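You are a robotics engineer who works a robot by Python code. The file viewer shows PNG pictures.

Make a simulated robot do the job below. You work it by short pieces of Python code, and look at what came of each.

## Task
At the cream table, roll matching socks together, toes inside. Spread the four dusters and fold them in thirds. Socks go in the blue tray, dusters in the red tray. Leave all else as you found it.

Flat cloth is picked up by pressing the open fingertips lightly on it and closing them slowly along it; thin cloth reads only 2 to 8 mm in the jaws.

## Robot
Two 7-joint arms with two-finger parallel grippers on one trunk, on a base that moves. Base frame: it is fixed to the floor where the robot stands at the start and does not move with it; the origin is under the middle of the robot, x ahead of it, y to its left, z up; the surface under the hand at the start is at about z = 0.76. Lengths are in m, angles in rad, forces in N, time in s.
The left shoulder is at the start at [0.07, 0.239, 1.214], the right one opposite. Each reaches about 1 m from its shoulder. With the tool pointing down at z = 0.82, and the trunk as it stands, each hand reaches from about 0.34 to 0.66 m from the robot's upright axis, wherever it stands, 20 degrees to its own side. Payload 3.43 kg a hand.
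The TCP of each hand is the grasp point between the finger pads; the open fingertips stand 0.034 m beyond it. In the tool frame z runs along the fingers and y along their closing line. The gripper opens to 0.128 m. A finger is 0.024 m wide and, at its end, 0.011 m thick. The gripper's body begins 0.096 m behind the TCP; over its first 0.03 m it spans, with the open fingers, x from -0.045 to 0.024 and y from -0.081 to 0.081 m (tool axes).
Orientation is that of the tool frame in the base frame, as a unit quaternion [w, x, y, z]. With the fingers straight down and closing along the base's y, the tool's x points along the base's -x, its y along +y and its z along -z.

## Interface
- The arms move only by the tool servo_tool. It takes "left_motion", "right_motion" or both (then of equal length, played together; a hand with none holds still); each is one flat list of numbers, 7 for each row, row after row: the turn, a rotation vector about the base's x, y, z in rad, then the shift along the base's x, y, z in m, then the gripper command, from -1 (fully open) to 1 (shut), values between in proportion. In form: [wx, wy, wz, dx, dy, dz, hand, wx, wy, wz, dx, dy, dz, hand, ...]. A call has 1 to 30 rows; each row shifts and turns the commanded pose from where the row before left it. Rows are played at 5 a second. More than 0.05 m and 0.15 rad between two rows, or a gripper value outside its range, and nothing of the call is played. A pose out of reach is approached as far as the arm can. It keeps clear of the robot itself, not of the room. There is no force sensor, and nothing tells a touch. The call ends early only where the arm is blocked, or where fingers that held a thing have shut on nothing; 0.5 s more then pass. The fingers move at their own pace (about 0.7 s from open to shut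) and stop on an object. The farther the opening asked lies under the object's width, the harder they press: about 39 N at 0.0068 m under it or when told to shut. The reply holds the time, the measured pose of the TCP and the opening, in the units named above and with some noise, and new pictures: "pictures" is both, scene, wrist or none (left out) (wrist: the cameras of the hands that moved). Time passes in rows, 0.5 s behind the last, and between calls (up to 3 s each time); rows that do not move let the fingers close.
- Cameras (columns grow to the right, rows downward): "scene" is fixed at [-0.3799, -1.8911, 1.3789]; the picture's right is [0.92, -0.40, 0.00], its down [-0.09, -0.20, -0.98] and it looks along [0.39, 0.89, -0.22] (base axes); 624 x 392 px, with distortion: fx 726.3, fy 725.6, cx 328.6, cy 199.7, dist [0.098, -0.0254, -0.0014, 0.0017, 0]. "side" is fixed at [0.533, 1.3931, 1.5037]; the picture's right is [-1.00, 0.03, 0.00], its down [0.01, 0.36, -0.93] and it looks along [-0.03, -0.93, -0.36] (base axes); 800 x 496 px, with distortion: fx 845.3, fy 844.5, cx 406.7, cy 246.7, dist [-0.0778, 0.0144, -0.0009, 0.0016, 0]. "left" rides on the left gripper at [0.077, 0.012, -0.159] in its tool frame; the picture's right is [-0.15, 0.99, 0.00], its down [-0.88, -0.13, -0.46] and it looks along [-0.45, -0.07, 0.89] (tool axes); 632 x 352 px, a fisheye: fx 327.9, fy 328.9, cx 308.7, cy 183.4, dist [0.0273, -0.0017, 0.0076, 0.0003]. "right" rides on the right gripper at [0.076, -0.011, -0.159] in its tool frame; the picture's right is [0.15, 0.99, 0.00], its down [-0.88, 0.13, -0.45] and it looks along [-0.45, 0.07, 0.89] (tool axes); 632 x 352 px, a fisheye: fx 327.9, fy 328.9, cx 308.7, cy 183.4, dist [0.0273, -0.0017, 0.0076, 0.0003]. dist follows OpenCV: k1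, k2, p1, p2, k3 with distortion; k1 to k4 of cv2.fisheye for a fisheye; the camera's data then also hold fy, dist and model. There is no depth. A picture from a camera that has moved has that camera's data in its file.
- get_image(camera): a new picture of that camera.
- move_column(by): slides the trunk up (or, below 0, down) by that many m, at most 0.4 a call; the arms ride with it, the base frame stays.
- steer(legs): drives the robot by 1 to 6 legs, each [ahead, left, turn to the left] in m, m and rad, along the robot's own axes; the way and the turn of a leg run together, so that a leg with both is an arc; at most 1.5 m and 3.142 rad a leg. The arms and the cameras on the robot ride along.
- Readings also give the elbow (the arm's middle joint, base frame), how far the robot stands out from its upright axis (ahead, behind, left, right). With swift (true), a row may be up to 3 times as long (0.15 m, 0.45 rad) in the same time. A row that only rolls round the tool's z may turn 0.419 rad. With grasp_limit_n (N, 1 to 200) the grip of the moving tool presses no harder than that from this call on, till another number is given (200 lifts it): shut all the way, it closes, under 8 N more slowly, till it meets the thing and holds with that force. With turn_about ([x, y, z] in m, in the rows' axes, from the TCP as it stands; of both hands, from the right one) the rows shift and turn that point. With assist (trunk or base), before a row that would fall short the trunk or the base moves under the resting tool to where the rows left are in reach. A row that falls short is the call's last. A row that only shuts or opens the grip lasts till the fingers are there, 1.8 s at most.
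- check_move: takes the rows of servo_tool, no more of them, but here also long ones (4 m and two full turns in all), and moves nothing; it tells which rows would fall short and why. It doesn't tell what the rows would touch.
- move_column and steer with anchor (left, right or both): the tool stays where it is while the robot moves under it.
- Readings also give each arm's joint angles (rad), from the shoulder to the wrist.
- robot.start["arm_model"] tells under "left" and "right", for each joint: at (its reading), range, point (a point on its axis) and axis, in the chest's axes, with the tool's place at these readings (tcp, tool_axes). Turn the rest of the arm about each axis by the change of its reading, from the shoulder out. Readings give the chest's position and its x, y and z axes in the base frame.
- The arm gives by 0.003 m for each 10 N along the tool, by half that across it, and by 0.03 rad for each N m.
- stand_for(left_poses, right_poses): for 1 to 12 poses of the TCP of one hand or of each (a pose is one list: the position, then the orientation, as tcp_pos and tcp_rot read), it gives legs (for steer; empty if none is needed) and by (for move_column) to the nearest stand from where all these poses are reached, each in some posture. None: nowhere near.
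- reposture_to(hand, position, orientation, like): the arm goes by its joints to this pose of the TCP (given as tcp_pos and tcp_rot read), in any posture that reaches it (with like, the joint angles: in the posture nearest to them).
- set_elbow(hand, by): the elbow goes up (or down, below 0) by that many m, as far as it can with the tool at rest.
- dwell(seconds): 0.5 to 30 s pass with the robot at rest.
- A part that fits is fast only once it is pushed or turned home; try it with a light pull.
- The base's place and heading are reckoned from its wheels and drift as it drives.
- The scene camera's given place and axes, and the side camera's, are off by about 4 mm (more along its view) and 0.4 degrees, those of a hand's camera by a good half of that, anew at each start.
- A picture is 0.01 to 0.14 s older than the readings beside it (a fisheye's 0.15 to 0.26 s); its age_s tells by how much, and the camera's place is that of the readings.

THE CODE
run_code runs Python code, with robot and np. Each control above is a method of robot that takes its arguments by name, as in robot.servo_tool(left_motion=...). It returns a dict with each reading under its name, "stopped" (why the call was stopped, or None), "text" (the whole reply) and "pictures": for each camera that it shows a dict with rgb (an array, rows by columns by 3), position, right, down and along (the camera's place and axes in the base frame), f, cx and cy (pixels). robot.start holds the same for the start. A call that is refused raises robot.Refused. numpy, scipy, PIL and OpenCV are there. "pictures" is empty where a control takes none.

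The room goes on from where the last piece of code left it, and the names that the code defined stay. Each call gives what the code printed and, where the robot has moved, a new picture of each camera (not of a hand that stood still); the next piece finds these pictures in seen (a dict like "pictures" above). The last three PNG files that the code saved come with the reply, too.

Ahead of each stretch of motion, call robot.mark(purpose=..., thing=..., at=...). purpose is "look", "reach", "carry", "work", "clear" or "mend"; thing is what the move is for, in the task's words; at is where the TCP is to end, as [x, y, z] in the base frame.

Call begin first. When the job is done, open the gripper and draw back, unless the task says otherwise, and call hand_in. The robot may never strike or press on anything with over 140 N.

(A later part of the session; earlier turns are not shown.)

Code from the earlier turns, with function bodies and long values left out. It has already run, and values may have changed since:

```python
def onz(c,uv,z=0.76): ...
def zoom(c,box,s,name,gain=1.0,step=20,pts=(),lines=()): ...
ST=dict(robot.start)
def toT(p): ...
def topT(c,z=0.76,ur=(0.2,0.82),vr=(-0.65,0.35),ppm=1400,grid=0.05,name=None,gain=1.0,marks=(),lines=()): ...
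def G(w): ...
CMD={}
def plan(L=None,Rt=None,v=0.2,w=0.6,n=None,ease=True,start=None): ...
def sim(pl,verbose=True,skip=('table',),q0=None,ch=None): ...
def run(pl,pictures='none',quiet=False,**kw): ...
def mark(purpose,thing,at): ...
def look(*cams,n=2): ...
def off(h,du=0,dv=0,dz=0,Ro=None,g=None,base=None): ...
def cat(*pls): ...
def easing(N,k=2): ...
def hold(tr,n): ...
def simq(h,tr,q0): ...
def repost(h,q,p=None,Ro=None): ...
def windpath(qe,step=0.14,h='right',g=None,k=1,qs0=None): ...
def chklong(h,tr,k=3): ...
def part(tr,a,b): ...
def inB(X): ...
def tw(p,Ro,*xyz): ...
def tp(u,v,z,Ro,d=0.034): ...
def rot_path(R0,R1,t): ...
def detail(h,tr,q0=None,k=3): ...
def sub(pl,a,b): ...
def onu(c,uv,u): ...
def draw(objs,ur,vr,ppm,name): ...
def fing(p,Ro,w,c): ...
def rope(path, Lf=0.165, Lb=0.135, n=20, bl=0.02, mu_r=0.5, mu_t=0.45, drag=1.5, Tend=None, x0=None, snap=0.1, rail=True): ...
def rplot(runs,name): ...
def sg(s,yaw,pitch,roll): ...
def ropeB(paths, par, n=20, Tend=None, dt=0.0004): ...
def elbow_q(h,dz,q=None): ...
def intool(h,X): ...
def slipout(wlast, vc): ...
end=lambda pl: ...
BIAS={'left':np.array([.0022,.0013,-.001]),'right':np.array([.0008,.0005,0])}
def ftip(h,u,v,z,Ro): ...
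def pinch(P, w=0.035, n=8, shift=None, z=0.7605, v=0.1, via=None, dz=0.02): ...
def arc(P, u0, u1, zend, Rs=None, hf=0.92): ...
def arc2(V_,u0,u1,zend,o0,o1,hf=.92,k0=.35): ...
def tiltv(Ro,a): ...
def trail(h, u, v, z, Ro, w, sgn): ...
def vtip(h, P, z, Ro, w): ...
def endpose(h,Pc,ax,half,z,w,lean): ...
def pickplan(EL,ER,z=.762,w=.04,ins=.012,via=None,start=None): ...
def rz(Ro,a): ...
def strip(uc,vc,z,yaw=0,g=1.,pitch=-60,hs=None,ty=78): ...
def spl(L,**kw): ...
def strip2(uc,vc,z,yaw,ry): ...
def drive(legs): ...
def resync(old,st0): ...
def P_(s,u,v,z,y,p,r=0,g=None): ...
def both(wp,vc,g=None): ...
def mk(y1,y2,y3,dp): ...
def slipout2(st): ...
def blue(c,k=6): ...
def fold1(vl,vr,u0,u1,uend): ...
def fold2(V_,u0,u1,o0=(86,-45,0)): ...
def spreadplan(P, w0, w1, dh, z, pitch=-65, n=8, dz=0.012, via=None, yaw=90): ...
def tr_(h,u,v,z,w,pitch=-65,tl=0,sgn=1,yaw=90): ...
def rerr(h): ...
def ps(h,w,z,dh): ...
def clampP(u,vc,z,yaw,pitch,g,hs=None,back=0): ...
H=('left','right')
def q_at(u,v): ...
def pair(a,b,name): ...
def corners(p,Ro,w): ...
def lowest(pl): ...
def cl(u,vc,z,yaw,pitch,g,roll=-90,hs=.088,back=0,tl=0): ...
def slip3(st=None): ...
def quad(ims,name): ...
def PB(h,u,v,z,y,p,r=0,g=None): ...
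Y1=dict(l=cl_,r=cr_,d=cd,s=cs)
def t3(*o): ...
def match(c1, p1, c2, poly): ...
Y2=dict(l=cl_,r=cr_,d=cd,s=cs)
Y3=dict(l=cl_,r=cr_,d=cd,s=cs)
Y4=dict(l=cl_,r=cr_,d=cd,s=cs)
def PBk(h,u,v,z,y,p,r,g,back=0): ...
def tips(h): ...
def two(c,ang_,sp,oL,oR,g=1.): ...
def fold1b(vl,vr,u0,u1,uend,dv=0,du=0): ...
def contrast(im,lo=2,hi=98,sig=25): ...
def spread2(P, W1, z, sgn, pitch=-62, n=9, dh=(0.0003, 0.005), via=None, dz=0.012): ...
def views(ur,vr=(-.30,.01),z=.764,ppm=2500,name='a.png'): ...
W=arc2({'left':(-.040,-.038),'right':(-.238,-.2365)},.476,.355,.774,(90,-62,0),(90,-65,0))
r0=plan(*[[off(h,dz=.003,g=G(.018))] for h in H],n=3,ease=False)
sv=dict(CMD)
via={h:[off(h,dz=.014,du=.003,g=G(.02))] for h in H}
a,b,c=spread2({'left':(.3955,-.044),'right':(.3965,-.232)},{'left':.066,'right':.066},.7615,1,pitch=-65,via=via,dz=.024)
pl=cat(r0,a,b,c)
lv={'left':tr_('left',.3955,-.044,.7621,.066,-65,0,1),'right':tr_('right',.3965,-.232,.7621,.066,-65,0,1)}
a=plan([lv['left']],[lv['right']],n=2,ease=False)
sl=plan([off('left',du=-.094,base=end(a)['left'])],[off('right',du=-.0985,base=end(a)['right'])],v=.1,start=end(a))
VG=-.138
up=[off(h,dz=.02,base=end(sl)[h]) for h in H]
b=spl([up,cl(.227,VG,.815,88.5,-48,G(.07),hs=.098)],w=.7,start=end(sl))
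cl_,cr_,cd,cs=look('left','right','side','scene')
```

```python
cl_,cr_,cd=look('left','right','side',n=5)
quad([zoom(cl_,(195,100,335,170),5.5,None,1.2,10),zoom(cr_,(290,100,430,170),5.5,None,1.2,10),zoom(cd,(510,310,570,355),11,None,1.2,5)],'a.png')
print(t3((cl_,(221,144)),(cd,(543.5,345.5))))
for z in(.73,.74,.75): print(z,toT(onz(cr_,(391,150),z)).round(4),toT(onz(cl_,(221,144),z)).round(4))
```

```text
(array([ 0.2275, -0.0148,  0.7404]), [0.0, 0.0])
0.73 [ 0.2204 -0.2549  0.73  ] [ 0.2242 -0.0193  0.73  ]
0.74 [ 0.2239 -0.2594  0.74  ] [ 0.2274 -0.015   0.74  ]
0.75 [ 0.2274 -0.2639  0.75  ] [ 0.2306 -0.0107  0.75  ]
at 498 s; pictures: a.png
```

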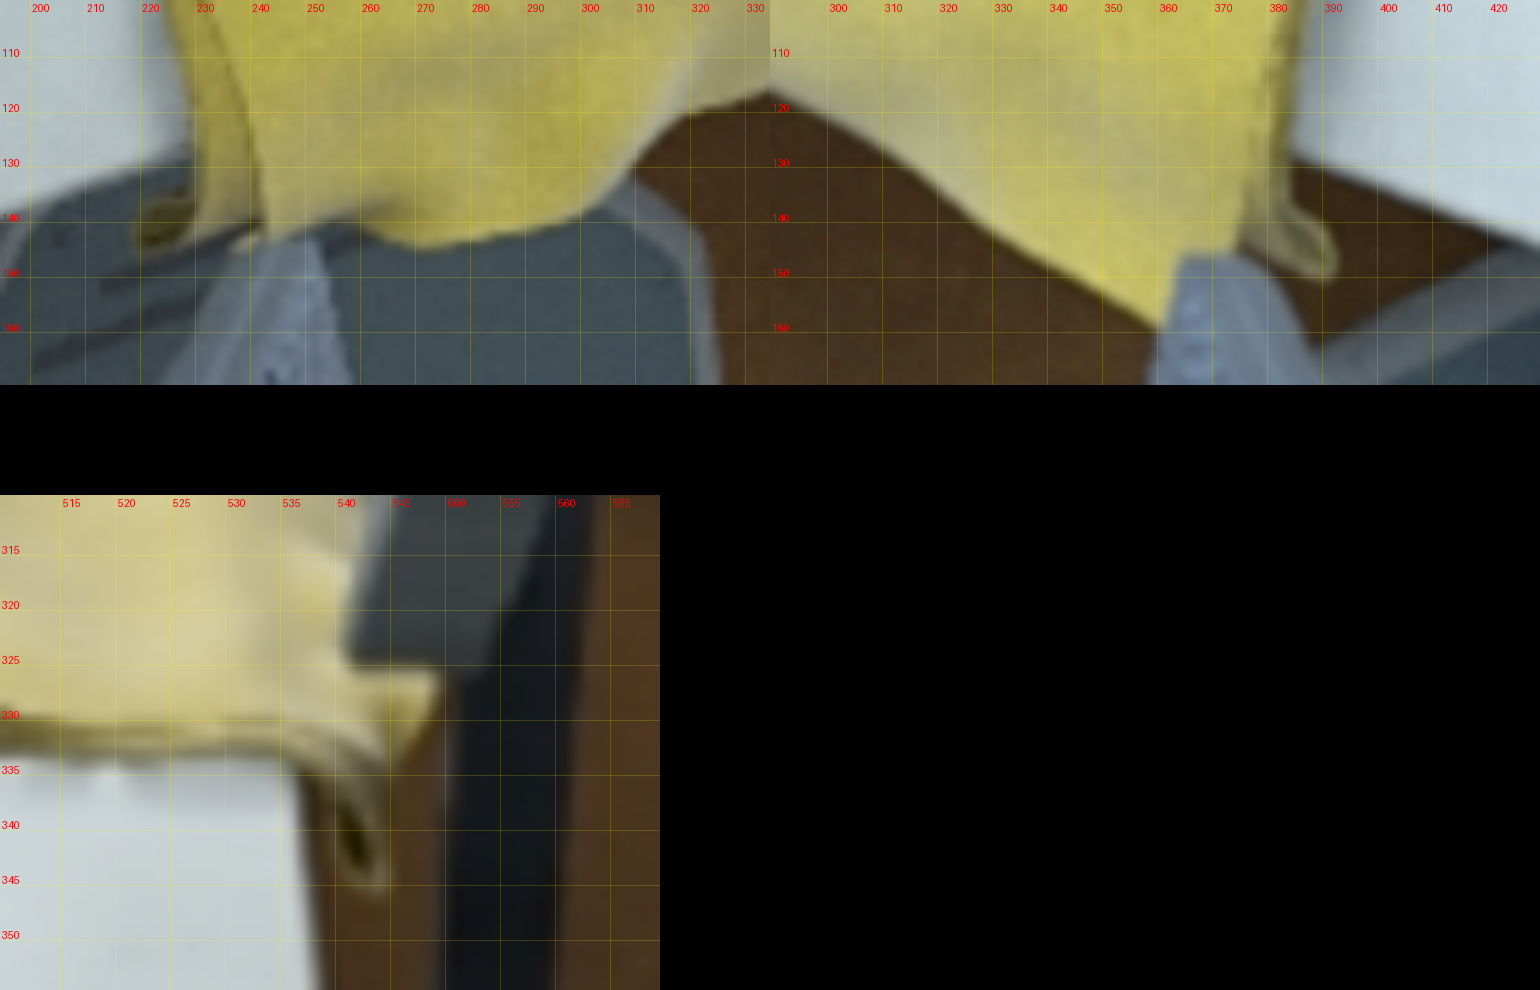

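```python
BIAS['left']=(0.0005,0.0011,-0.0018);BIAS['right']=(-0.0005,0.002,-0.0017)
VG=-.1372
a=spl([cl(.227,VG,.783,88.5,-46,G(.076),hs=.116),cl(.227,VG,.753,88.5,-45,G(.078),hs=.111),cl(.2275,VG,.753,88.5,-45,G(.078),hs=.083)],v=.08)
b=spl([cl(.219,VG,.759,88.5,-45,G(.06),hs=.083),cl(.227,VG,.762,88.5,-45,G(.03),hs=.087)],n=7,ease=False,start=end(a))
c=spl([cl(.2275,VG,.764,88.5,-45,1.,hs=.0885)],n=4,ease=False,start=end(b));c={h:hold(t,7) for h,t in c.items()}
sim(cat(a,b,c))
run(cat(a,b))
cl_,cr_,cd=look('left','right','side')
pair(zoom(cl_,(170,30,450,230),2.8,None,step=0),zoom(cr_,(170,30,450,230),2.8,None,step=0),'a.png')
```

```text
rows 21 worst {'left': (0.034, 'body', 'table', 6), 'right': (0.034, 'body', 'table', 6)} between (0.126, 'finger', 'finger', 8) {'left': array([ 1.19,  1.3 , -1.98,  2.13, -1.23,  0.45,  0.34]), 'right': array([ 0.44,  0.56, -1.06,  2.21, -2.22,  1.11,  1.26])}
t 502.0 stopped None chest [-0.14  -0.277  1.214]
left [ 0.2257 -0.0264  0.7862] err [-1.2 -1.4  2. ] rot 0.3 w 0.0304 q [ 1.22  1.3  -2.02  2.15 -1.25  0.44  0.36] el [0.06 0.36 1.15] (0.189, 'body', 'green')
right [ 0.2261 -0.2481  0.7861] err [ 0.2 -1.9  1.8] rot 0.7 w 0.0296 q [ 0.44  0.56 -1.06  2.22 -2.24  1.13  1.27] el [ 0.1  -0.72  0.88] (0.037, 'elbow', 'wood')
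at 502 s; pictures: scene, right, left, side, a.png
```

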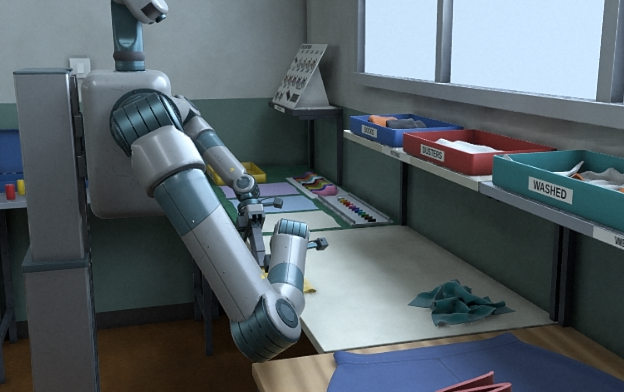

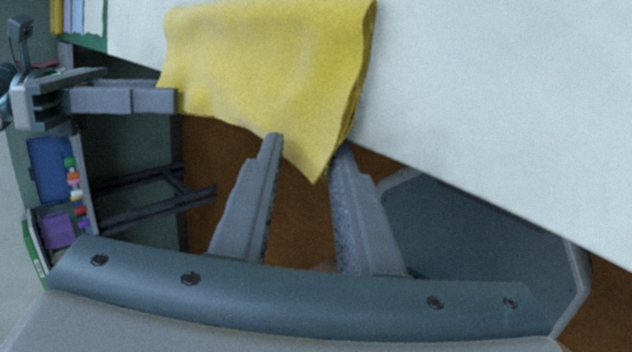

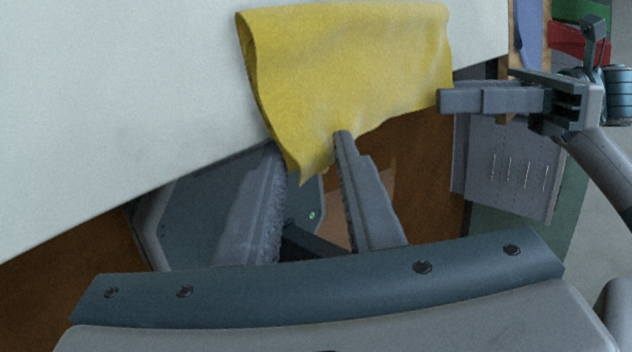

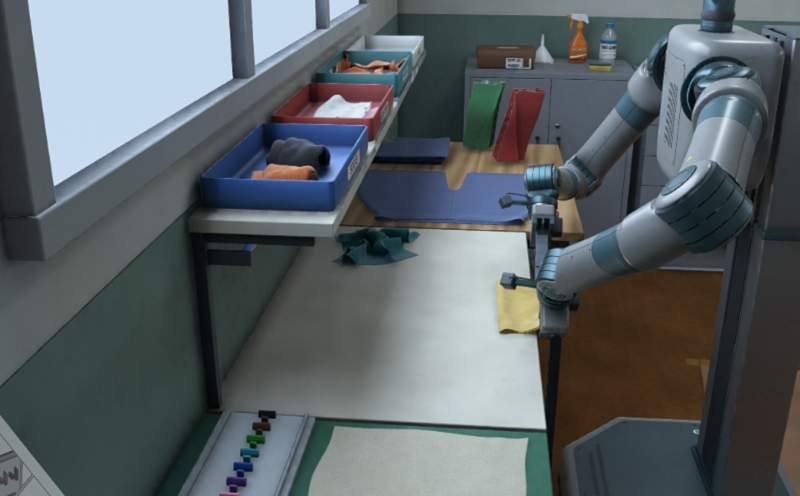

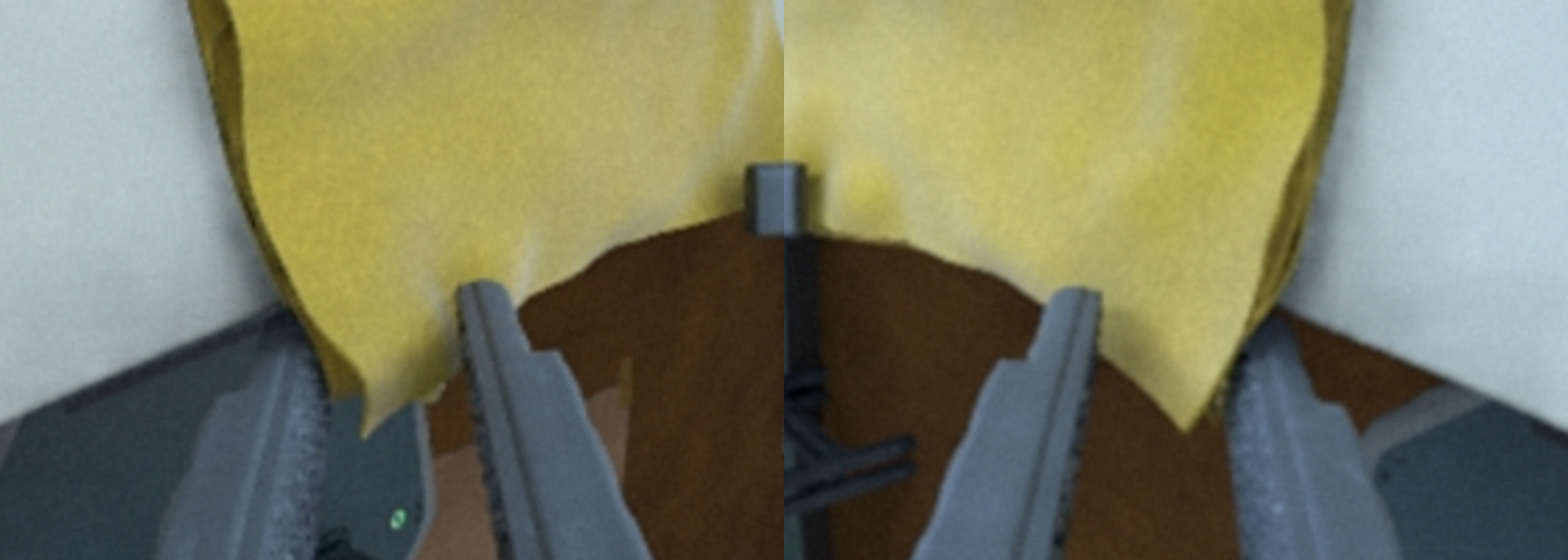

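```python
run(c)
cl_,cr_=look('left','right')
pair(zoom(cl_,(170,30,450,230),2.8,None,step=0),zoom(cr_,(170,30,450,230),2.8,None,step=0),'a.png')
HS_=.0885;VT=-.353
if min(ST['left_gripper_width'],ST['right_gripper_width'])>.003:
    W=[cl(.236,VG,.80,88.5,-45,1.,hs=HS_),cl(.285,VG-.01,.89,88,-45,1.,hs=HS_,tl=-3),cl(.40,-.245,1.17,87,-46,1.,hs=HS_,tl=-8),cl(.53,-.33,1.28,86,-48,1.,hs=HS_,tl=-12),cl(.66,VT,1.262,85,-50,1.,hs=HS_,tl=-17)]
    a=spl(W,v=.2);sim(a)
    mark('carry','yellow duster',cl(.635,VT,1.125,87,-55,1.)[0][0])
    run(a)
    cl_,cr_,cd,cs=look('left','right','side','scene')
    pair(zoom(cd,(230,0,430,160),4,None,step=0),zoom(cs,(360,20,560,180),4,None,step=0),'b.png')
```

```text
t 504.7 stopped None chest [-0.14  -0.277  1.214]
left [ 0.2263 -0.0252  0.788 ] err [-1.  -1.7  1.8] rot 0.1 w 0.0081 q [ 1.22  1.3  -2.02  2.15 -1.24  0.44  0.35] el [0.06 0.37 1.15] (0.189, 'body', 'green')
right [ 0.2267 -0.25    0.788 ] err [ 0.3 -2.3  1.7] rot 0.5 w 0.0034 q [ 0.44  0.56 -1.06  2.23 -2.23  1.13  1.27] el [ 0.1  -0.72  0.88] (0.038, 'elbow', 'wood')
rows 21 worst {'left': (0.051, 'cam', 'win', 21), 'right': (0.038, 'elbow', 'wood', 1)} between (0.186, 'finger', 'finger', 20) {'left': array([ 1.92,  0.37, -1.58,  1.  , -0.99,  1.16,  0.62]), 'right': array([ 1.6 ,  0.42, -0.72,  0.97, -1.59,  1.67,  0.54])}
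t 510.2 stopped None chest [-0.137 -0.279  1.214]
left [ 0.6504 -0.2435  1.2866] err [-0.6 -1.9  2. ] rot 0.3 w 0.0078 q [ 1.93  0.39 -1.57  1.04 -1.    1.16  0.65] el [0.31 0.09 1.36] (0.057, 'cam', 'win')
right [ 0.6512 -0.4645  1.2864] err [ 1.1 -3.2  1.7] rot 0.5 w 0.0034 q [ 1.61  0.44 -0.73  0.99 -1.58  1.67  0.56] el [ 0.32 -0.68  1.25] (0.056, 'cam', 'win')
at 510 s; pictures: scene, right, left, side, a.png, b.png
```

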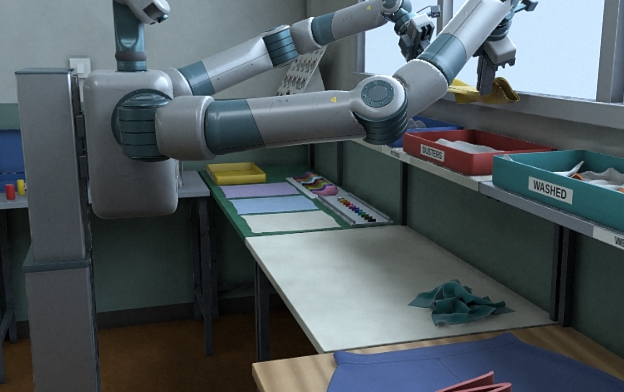

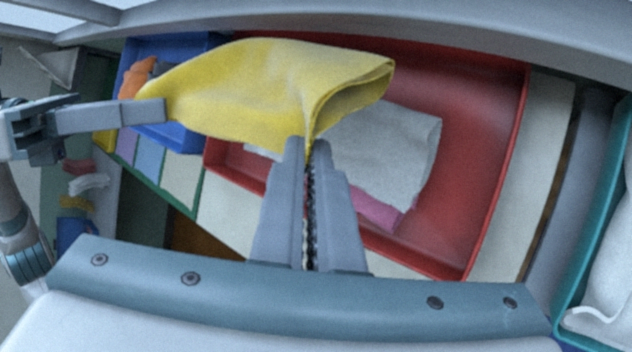

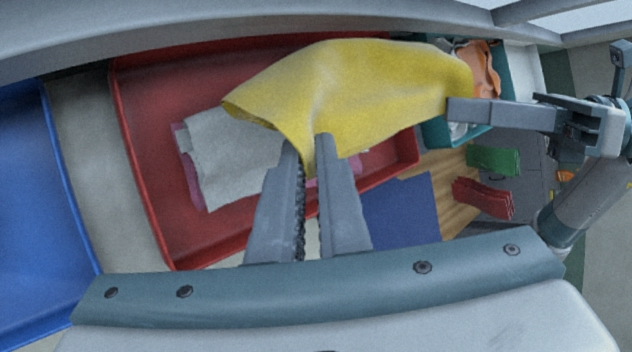

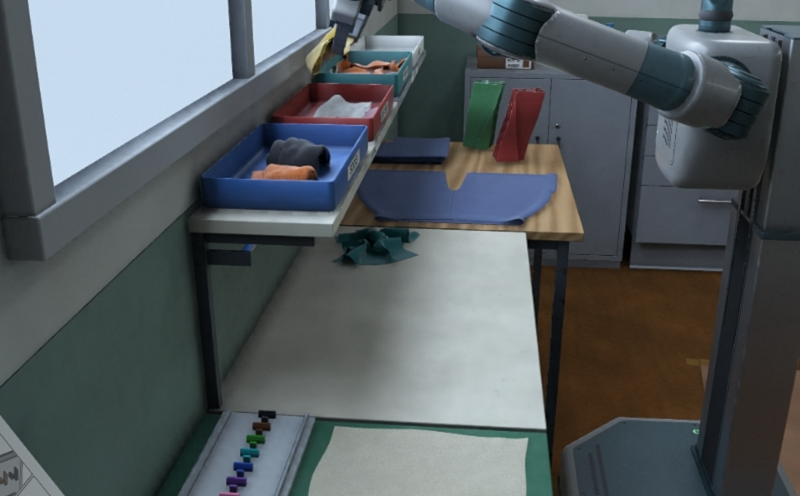

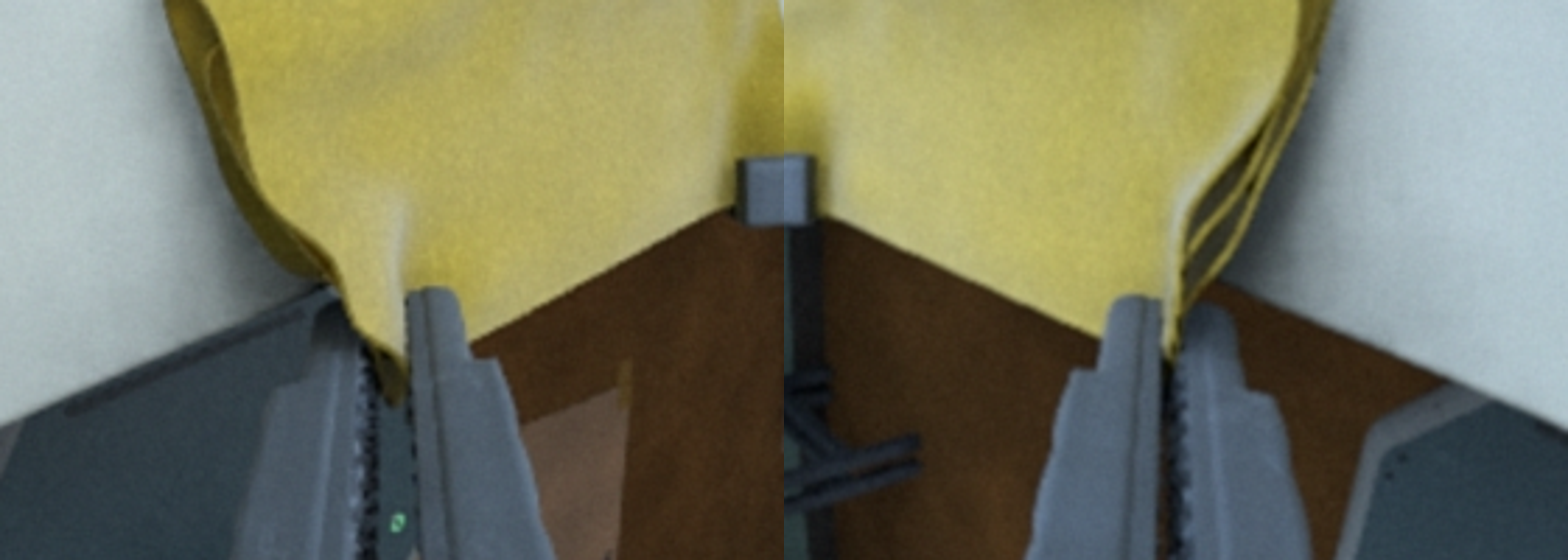

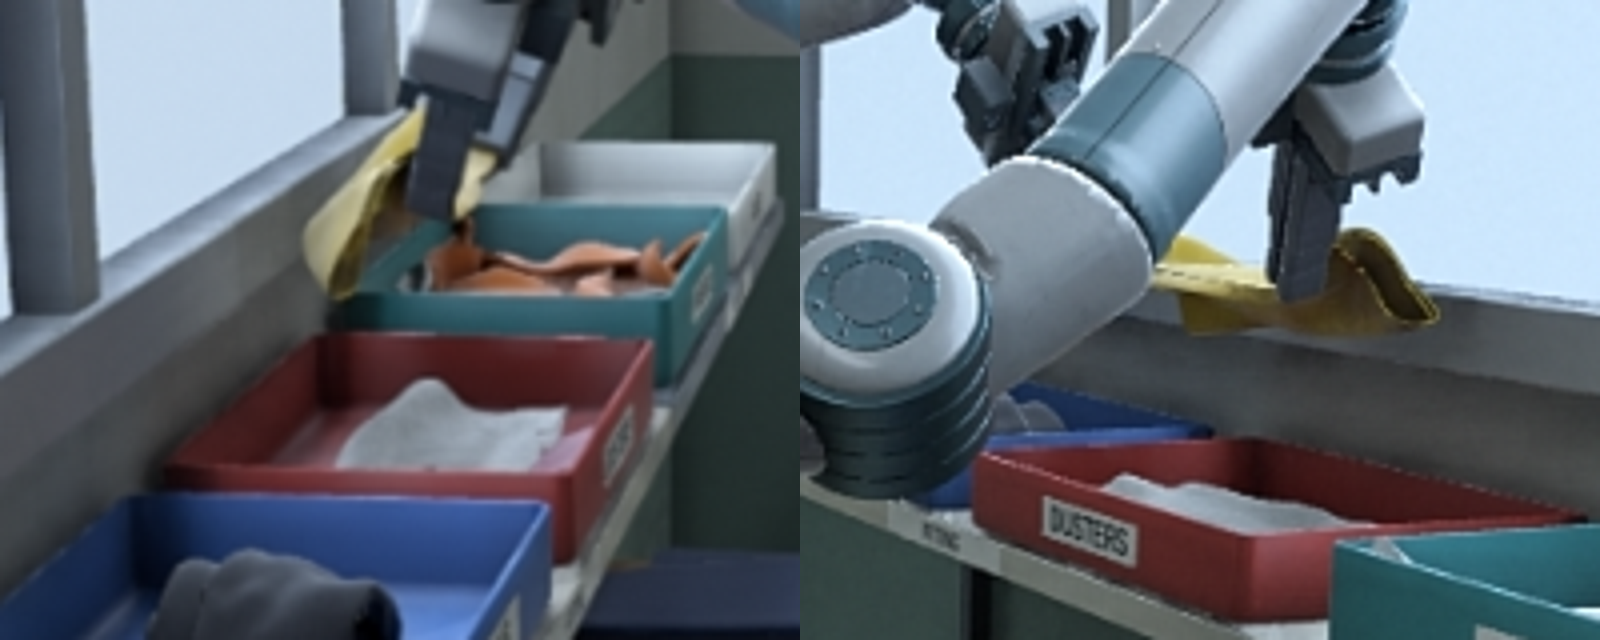

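```python
W2=[cl(.682,VT,1.22,85,-52,1.,hs=HS_,tl=-19),cl(.686,VT,1.182,85,-53,1.,hs=HS_,tl=-18),cl(.665,VT,1.145,86,-54,1.,hs=HS_,tl=-11),cl(.642,VT,1.123,87.5,-55,1.,hs=HS_,tl=-4)]
b=spl(W2,v=.09);sim(b)
run(b)
cl_,cr_,cd,cs=look('left','right','side','scene')
pair(zoom(cl_,(130,0,530,230),2,None,step=0),zoom(cr_,(100,0,500,230),2,None,step=0),'a.png')
pair(zoom(cd,(230,30,430,160),4,None,step=0),zoom(cs,(360,60,560,190),4,None,step=0),'b.png')
```

```text
rows 10 worst {'left': (0.025, 'cam', 'sill', 10), 'right': (0.026, 'cam', 'sill', 10)} between (0.18, 'finger', 'finger', 9) {'left': array([ 1.78,  0.34, -1.64,  0.99, -0.97,  1.24,  0.63]), 'right': array([ 1.46,  0.42, -0.81,  0.97, -1.57,  1.72,  0.56])}
t 512.9 stopped None chest [-0.137 -0.279  1.214]
left [ 0.6395 -0.2451  1.1511] err [-0.2 -1.2  2.2] rot 0.3 w 0.0078 q [ 1.79  0.35 -1.64  1.01 -0.97  1.24  0.65] el [0.33 0.07 1.3 ] (0.031, 'finger', 'rL')
right [ 0.6396 -0.4622  1.1509] err [ 0.9 -3.2  1.9] rot 0.4 w 0.0034 q [ 1.46  0.43 -0.79  0.99 -1.58  1.74  0.57] el [ 0.32 -0.68  1.19] (0.032, 'cam', 'win')
at 513 s; pictures: scene, right, left, side, a.png, b.png
```

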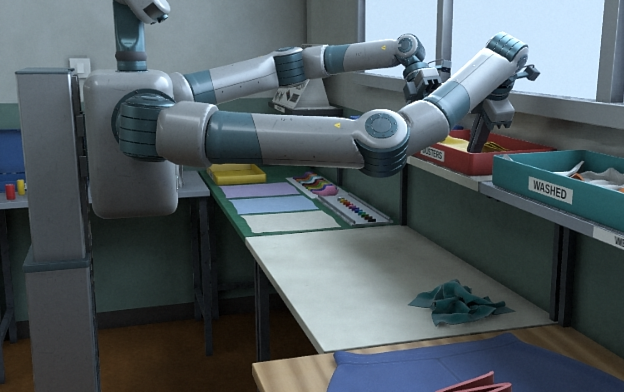

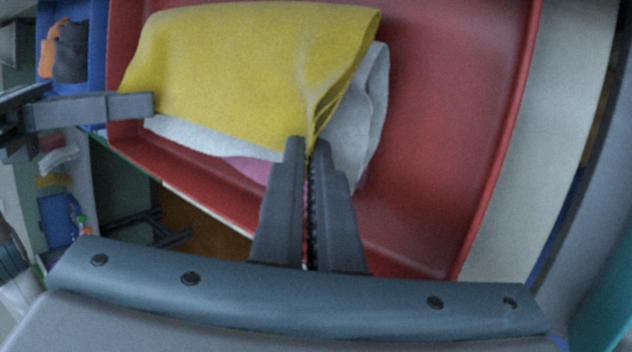

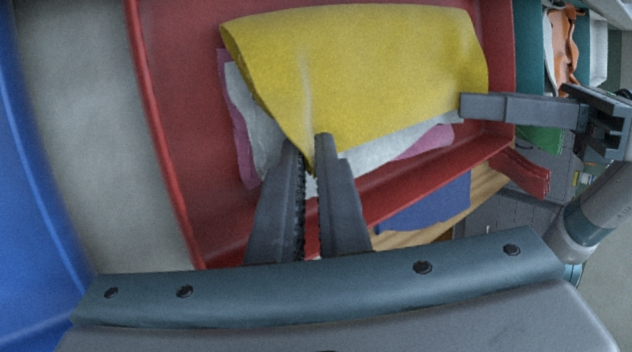

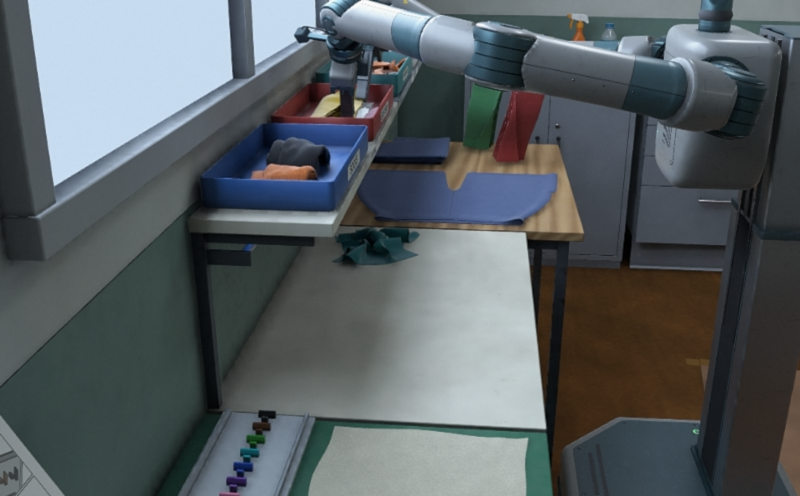

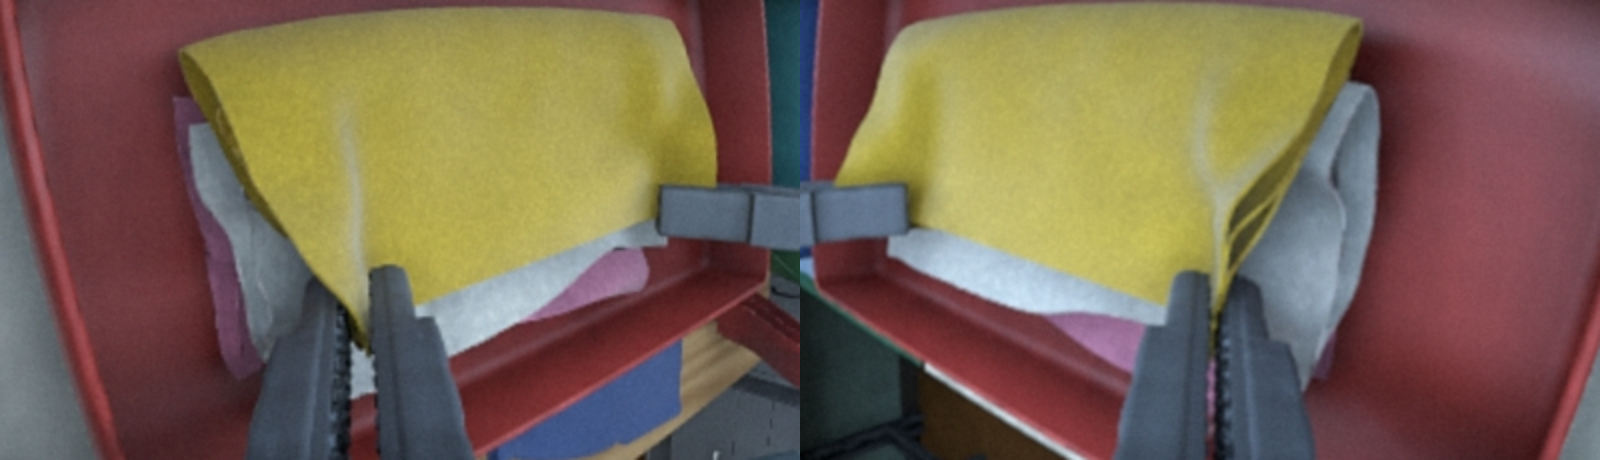

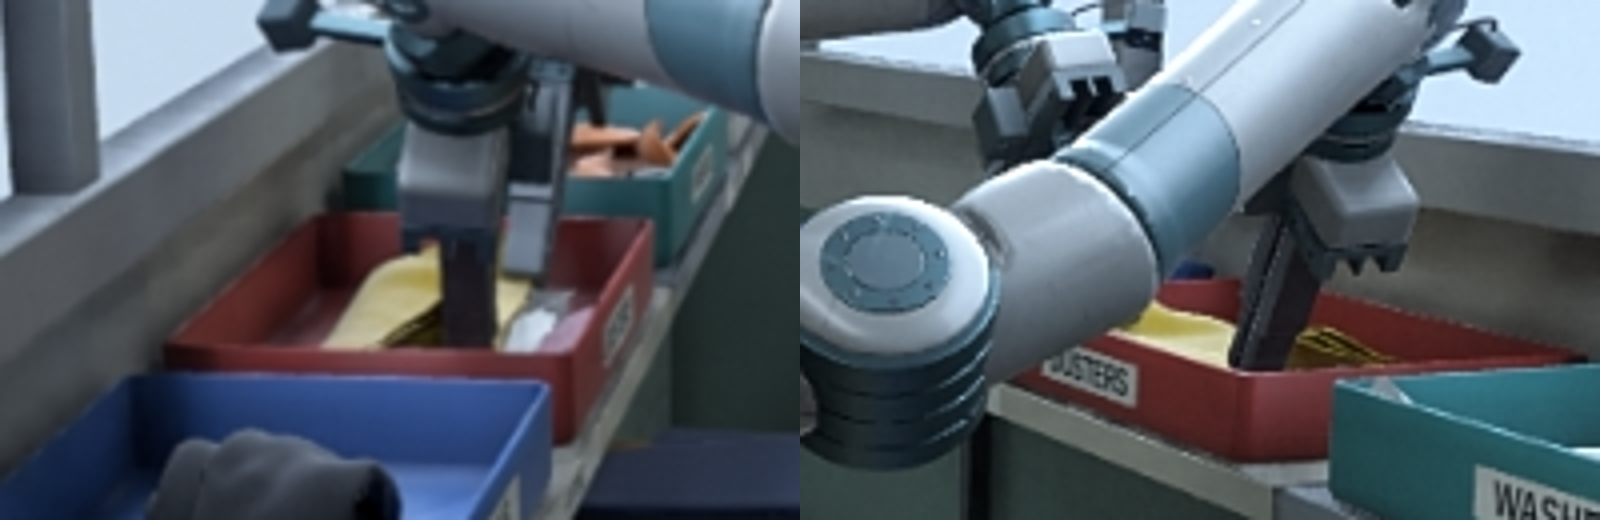

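```python
o=slip3();o[0][0]=(o[0][0][0],o[0][0][1],G(.02));o[0][1]=(o[0][1][0],o[0][1][1],G(.025))
a=plan(o[0][:1],o[1][:1],n=3,ease=False)
nx=[cl(.632,VT,1.205,86,-55,G(.034),hs=.125,tl=-10)]
b=plan([o[0][1]]+[x[0] for x in nx],[o[1][1]]+[x[1] for x in nx],v=.09,start=end(a))
sim(cat(a,b))
mark('clear','yellow duster',end(b)['left'][0])
run(cat(a,b))
cl_,cr_,cd,cs=look('left','right','side','scene',n=4)
quad([topT(cl_,1.118,(.56,.80),(-.56,-.16),2000,.02),topT(cr_,1.118,(.56,.80),(-.56,-.16),2000,.02),zoom(cl_,(130,0,450,160),2.5,None,1.2,0),zoom(cr_,(170,0,490,160),2.5,None,1.2,0)],'a.png')
pair(zoom(cd,(260,60,410,150),5.3,None,step=0),zoom(cs,(390,100,540,190),5.3,None,step=0),'b.png')
```

```text
rows 10 worst {'left': (0.014, 'finger', 'rL', 5), 'right': (0.027, 'cam', 'sill', 1)} between (0.155, 'finger', 'finger', 3) {'left': array([ 1.9 ,  0.44, -1.62,  1.11, -0.99,  1.24,  0.68]), 'right': array([ 1.54,  0.49, -0.76,  1.05, -1.57,  1.76,  0.6 ])}
t 516.2 stopped None chest [-0.137 -0.279  1.214]
left [ 0.6262 -0.208   1.2321] err [-0.1 -0.6  1.7] rot 0.3 w 0.0338 q [ 1.91  0.45 -1.62  1.13 -1.    1.24  0.7 ] el [0.31 0.11 1.34] (0.063, 'cam', 'win')
right [ 0.6255 -0.498   1.2322] err [ 0.2 -2.5  1.7] rot 0.6 w 0.033 q [ 1.55  0.5  -0.77  1.06 -1.56  1.77  0.61] el [ 0.31 -0.71  1.23] (0.063, 'cam', 'win')
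at 516 s; pictures: scene, right, left, side, a.png, b.png
```

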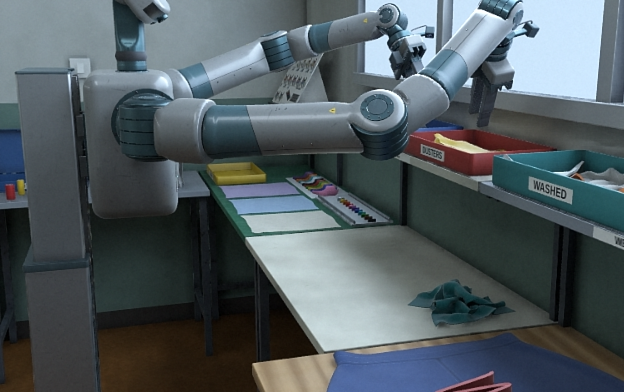

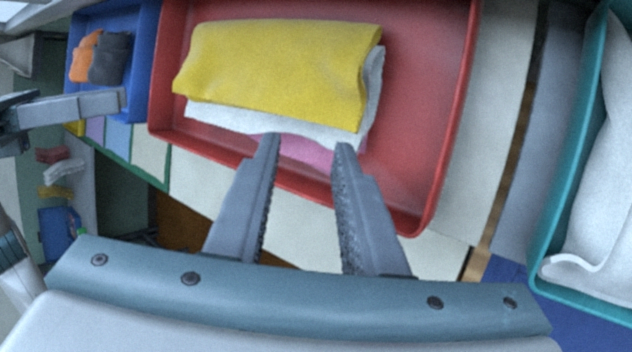

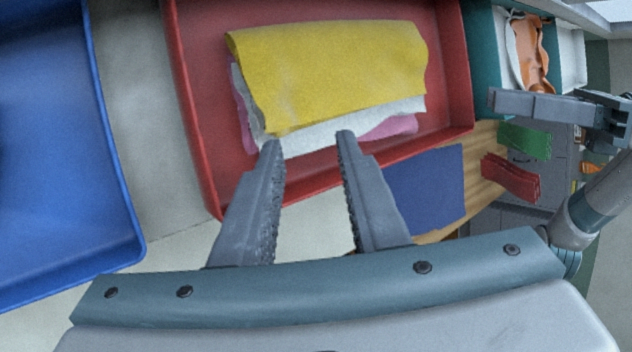

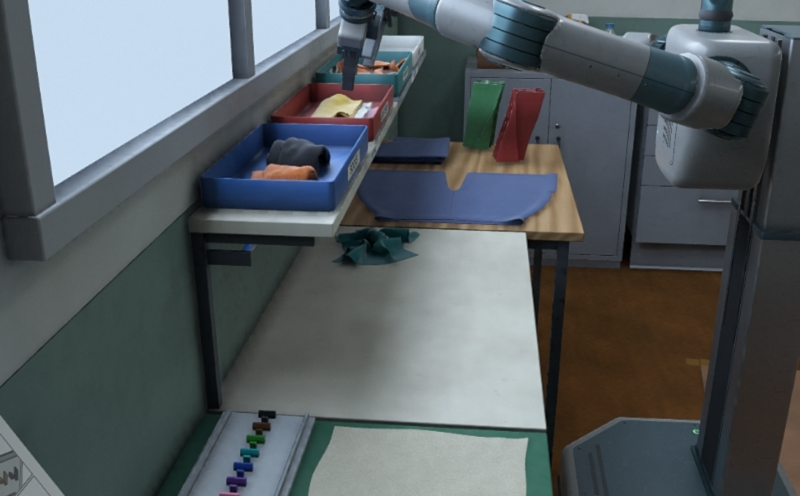

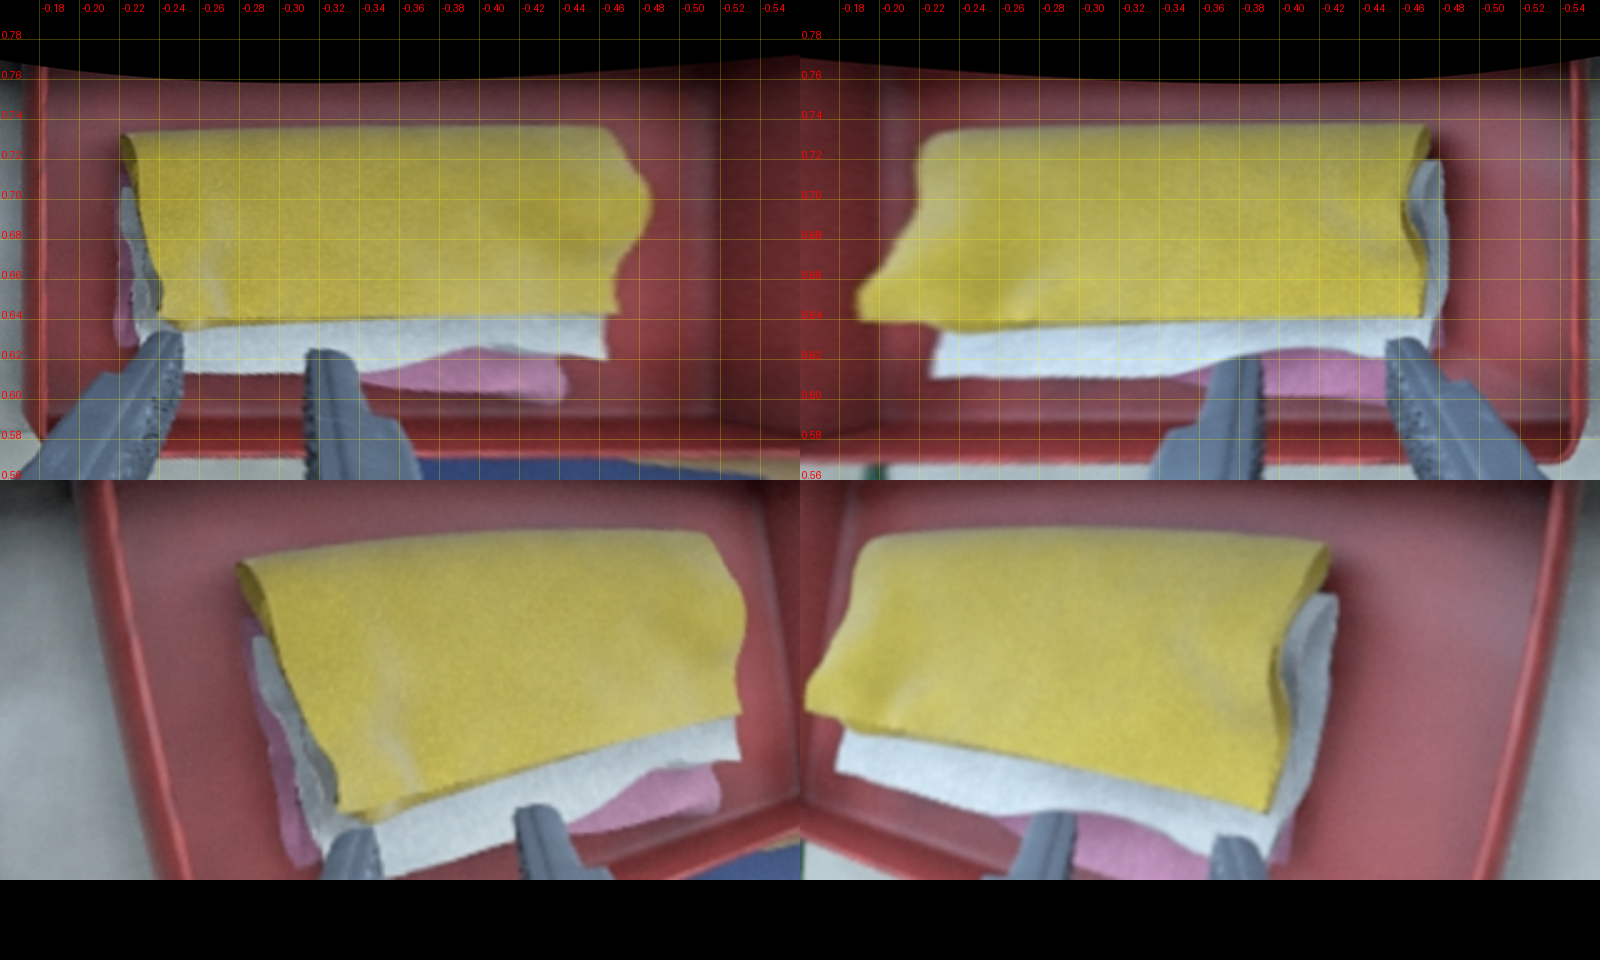

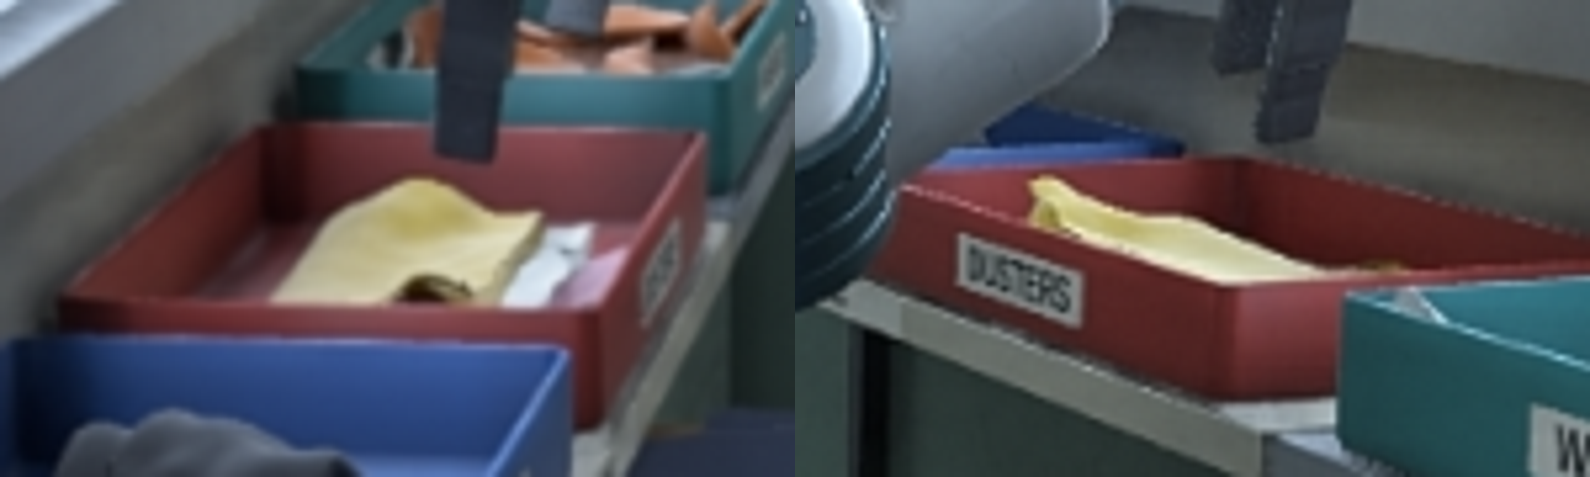

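```python
quad([zoom(Y1['l'],(55,45,235,245),4.5,None,1.9,10),zoom(Y1['r'],(370,0,550,110),4.5,None,1.9,10)],'a.png')
quad([topT(Y1['l'],.765,(.48,.76),(-.6,-.3),2700,.02,gain=1.9),topT(Y4['r'],.765,(.48,.76),(-.6,-.3),2700,.02,gain=1.9)],'b.png')
quad([zoom(Y2['l'],(140,45,290,145),5.4,None,1.9,10),zoom(Y3['l'],(145,45,295,145),5.4,None,1.9,10),zoom(Y4['r'],(35,135,185,245),5.4,None,1.9,10),zoom(Y3['r'],(335,145,455,265),5,None,1.9,10)],'c.png')
```

```text
at 516 s; pictures: a.png, b.png, c.png
```

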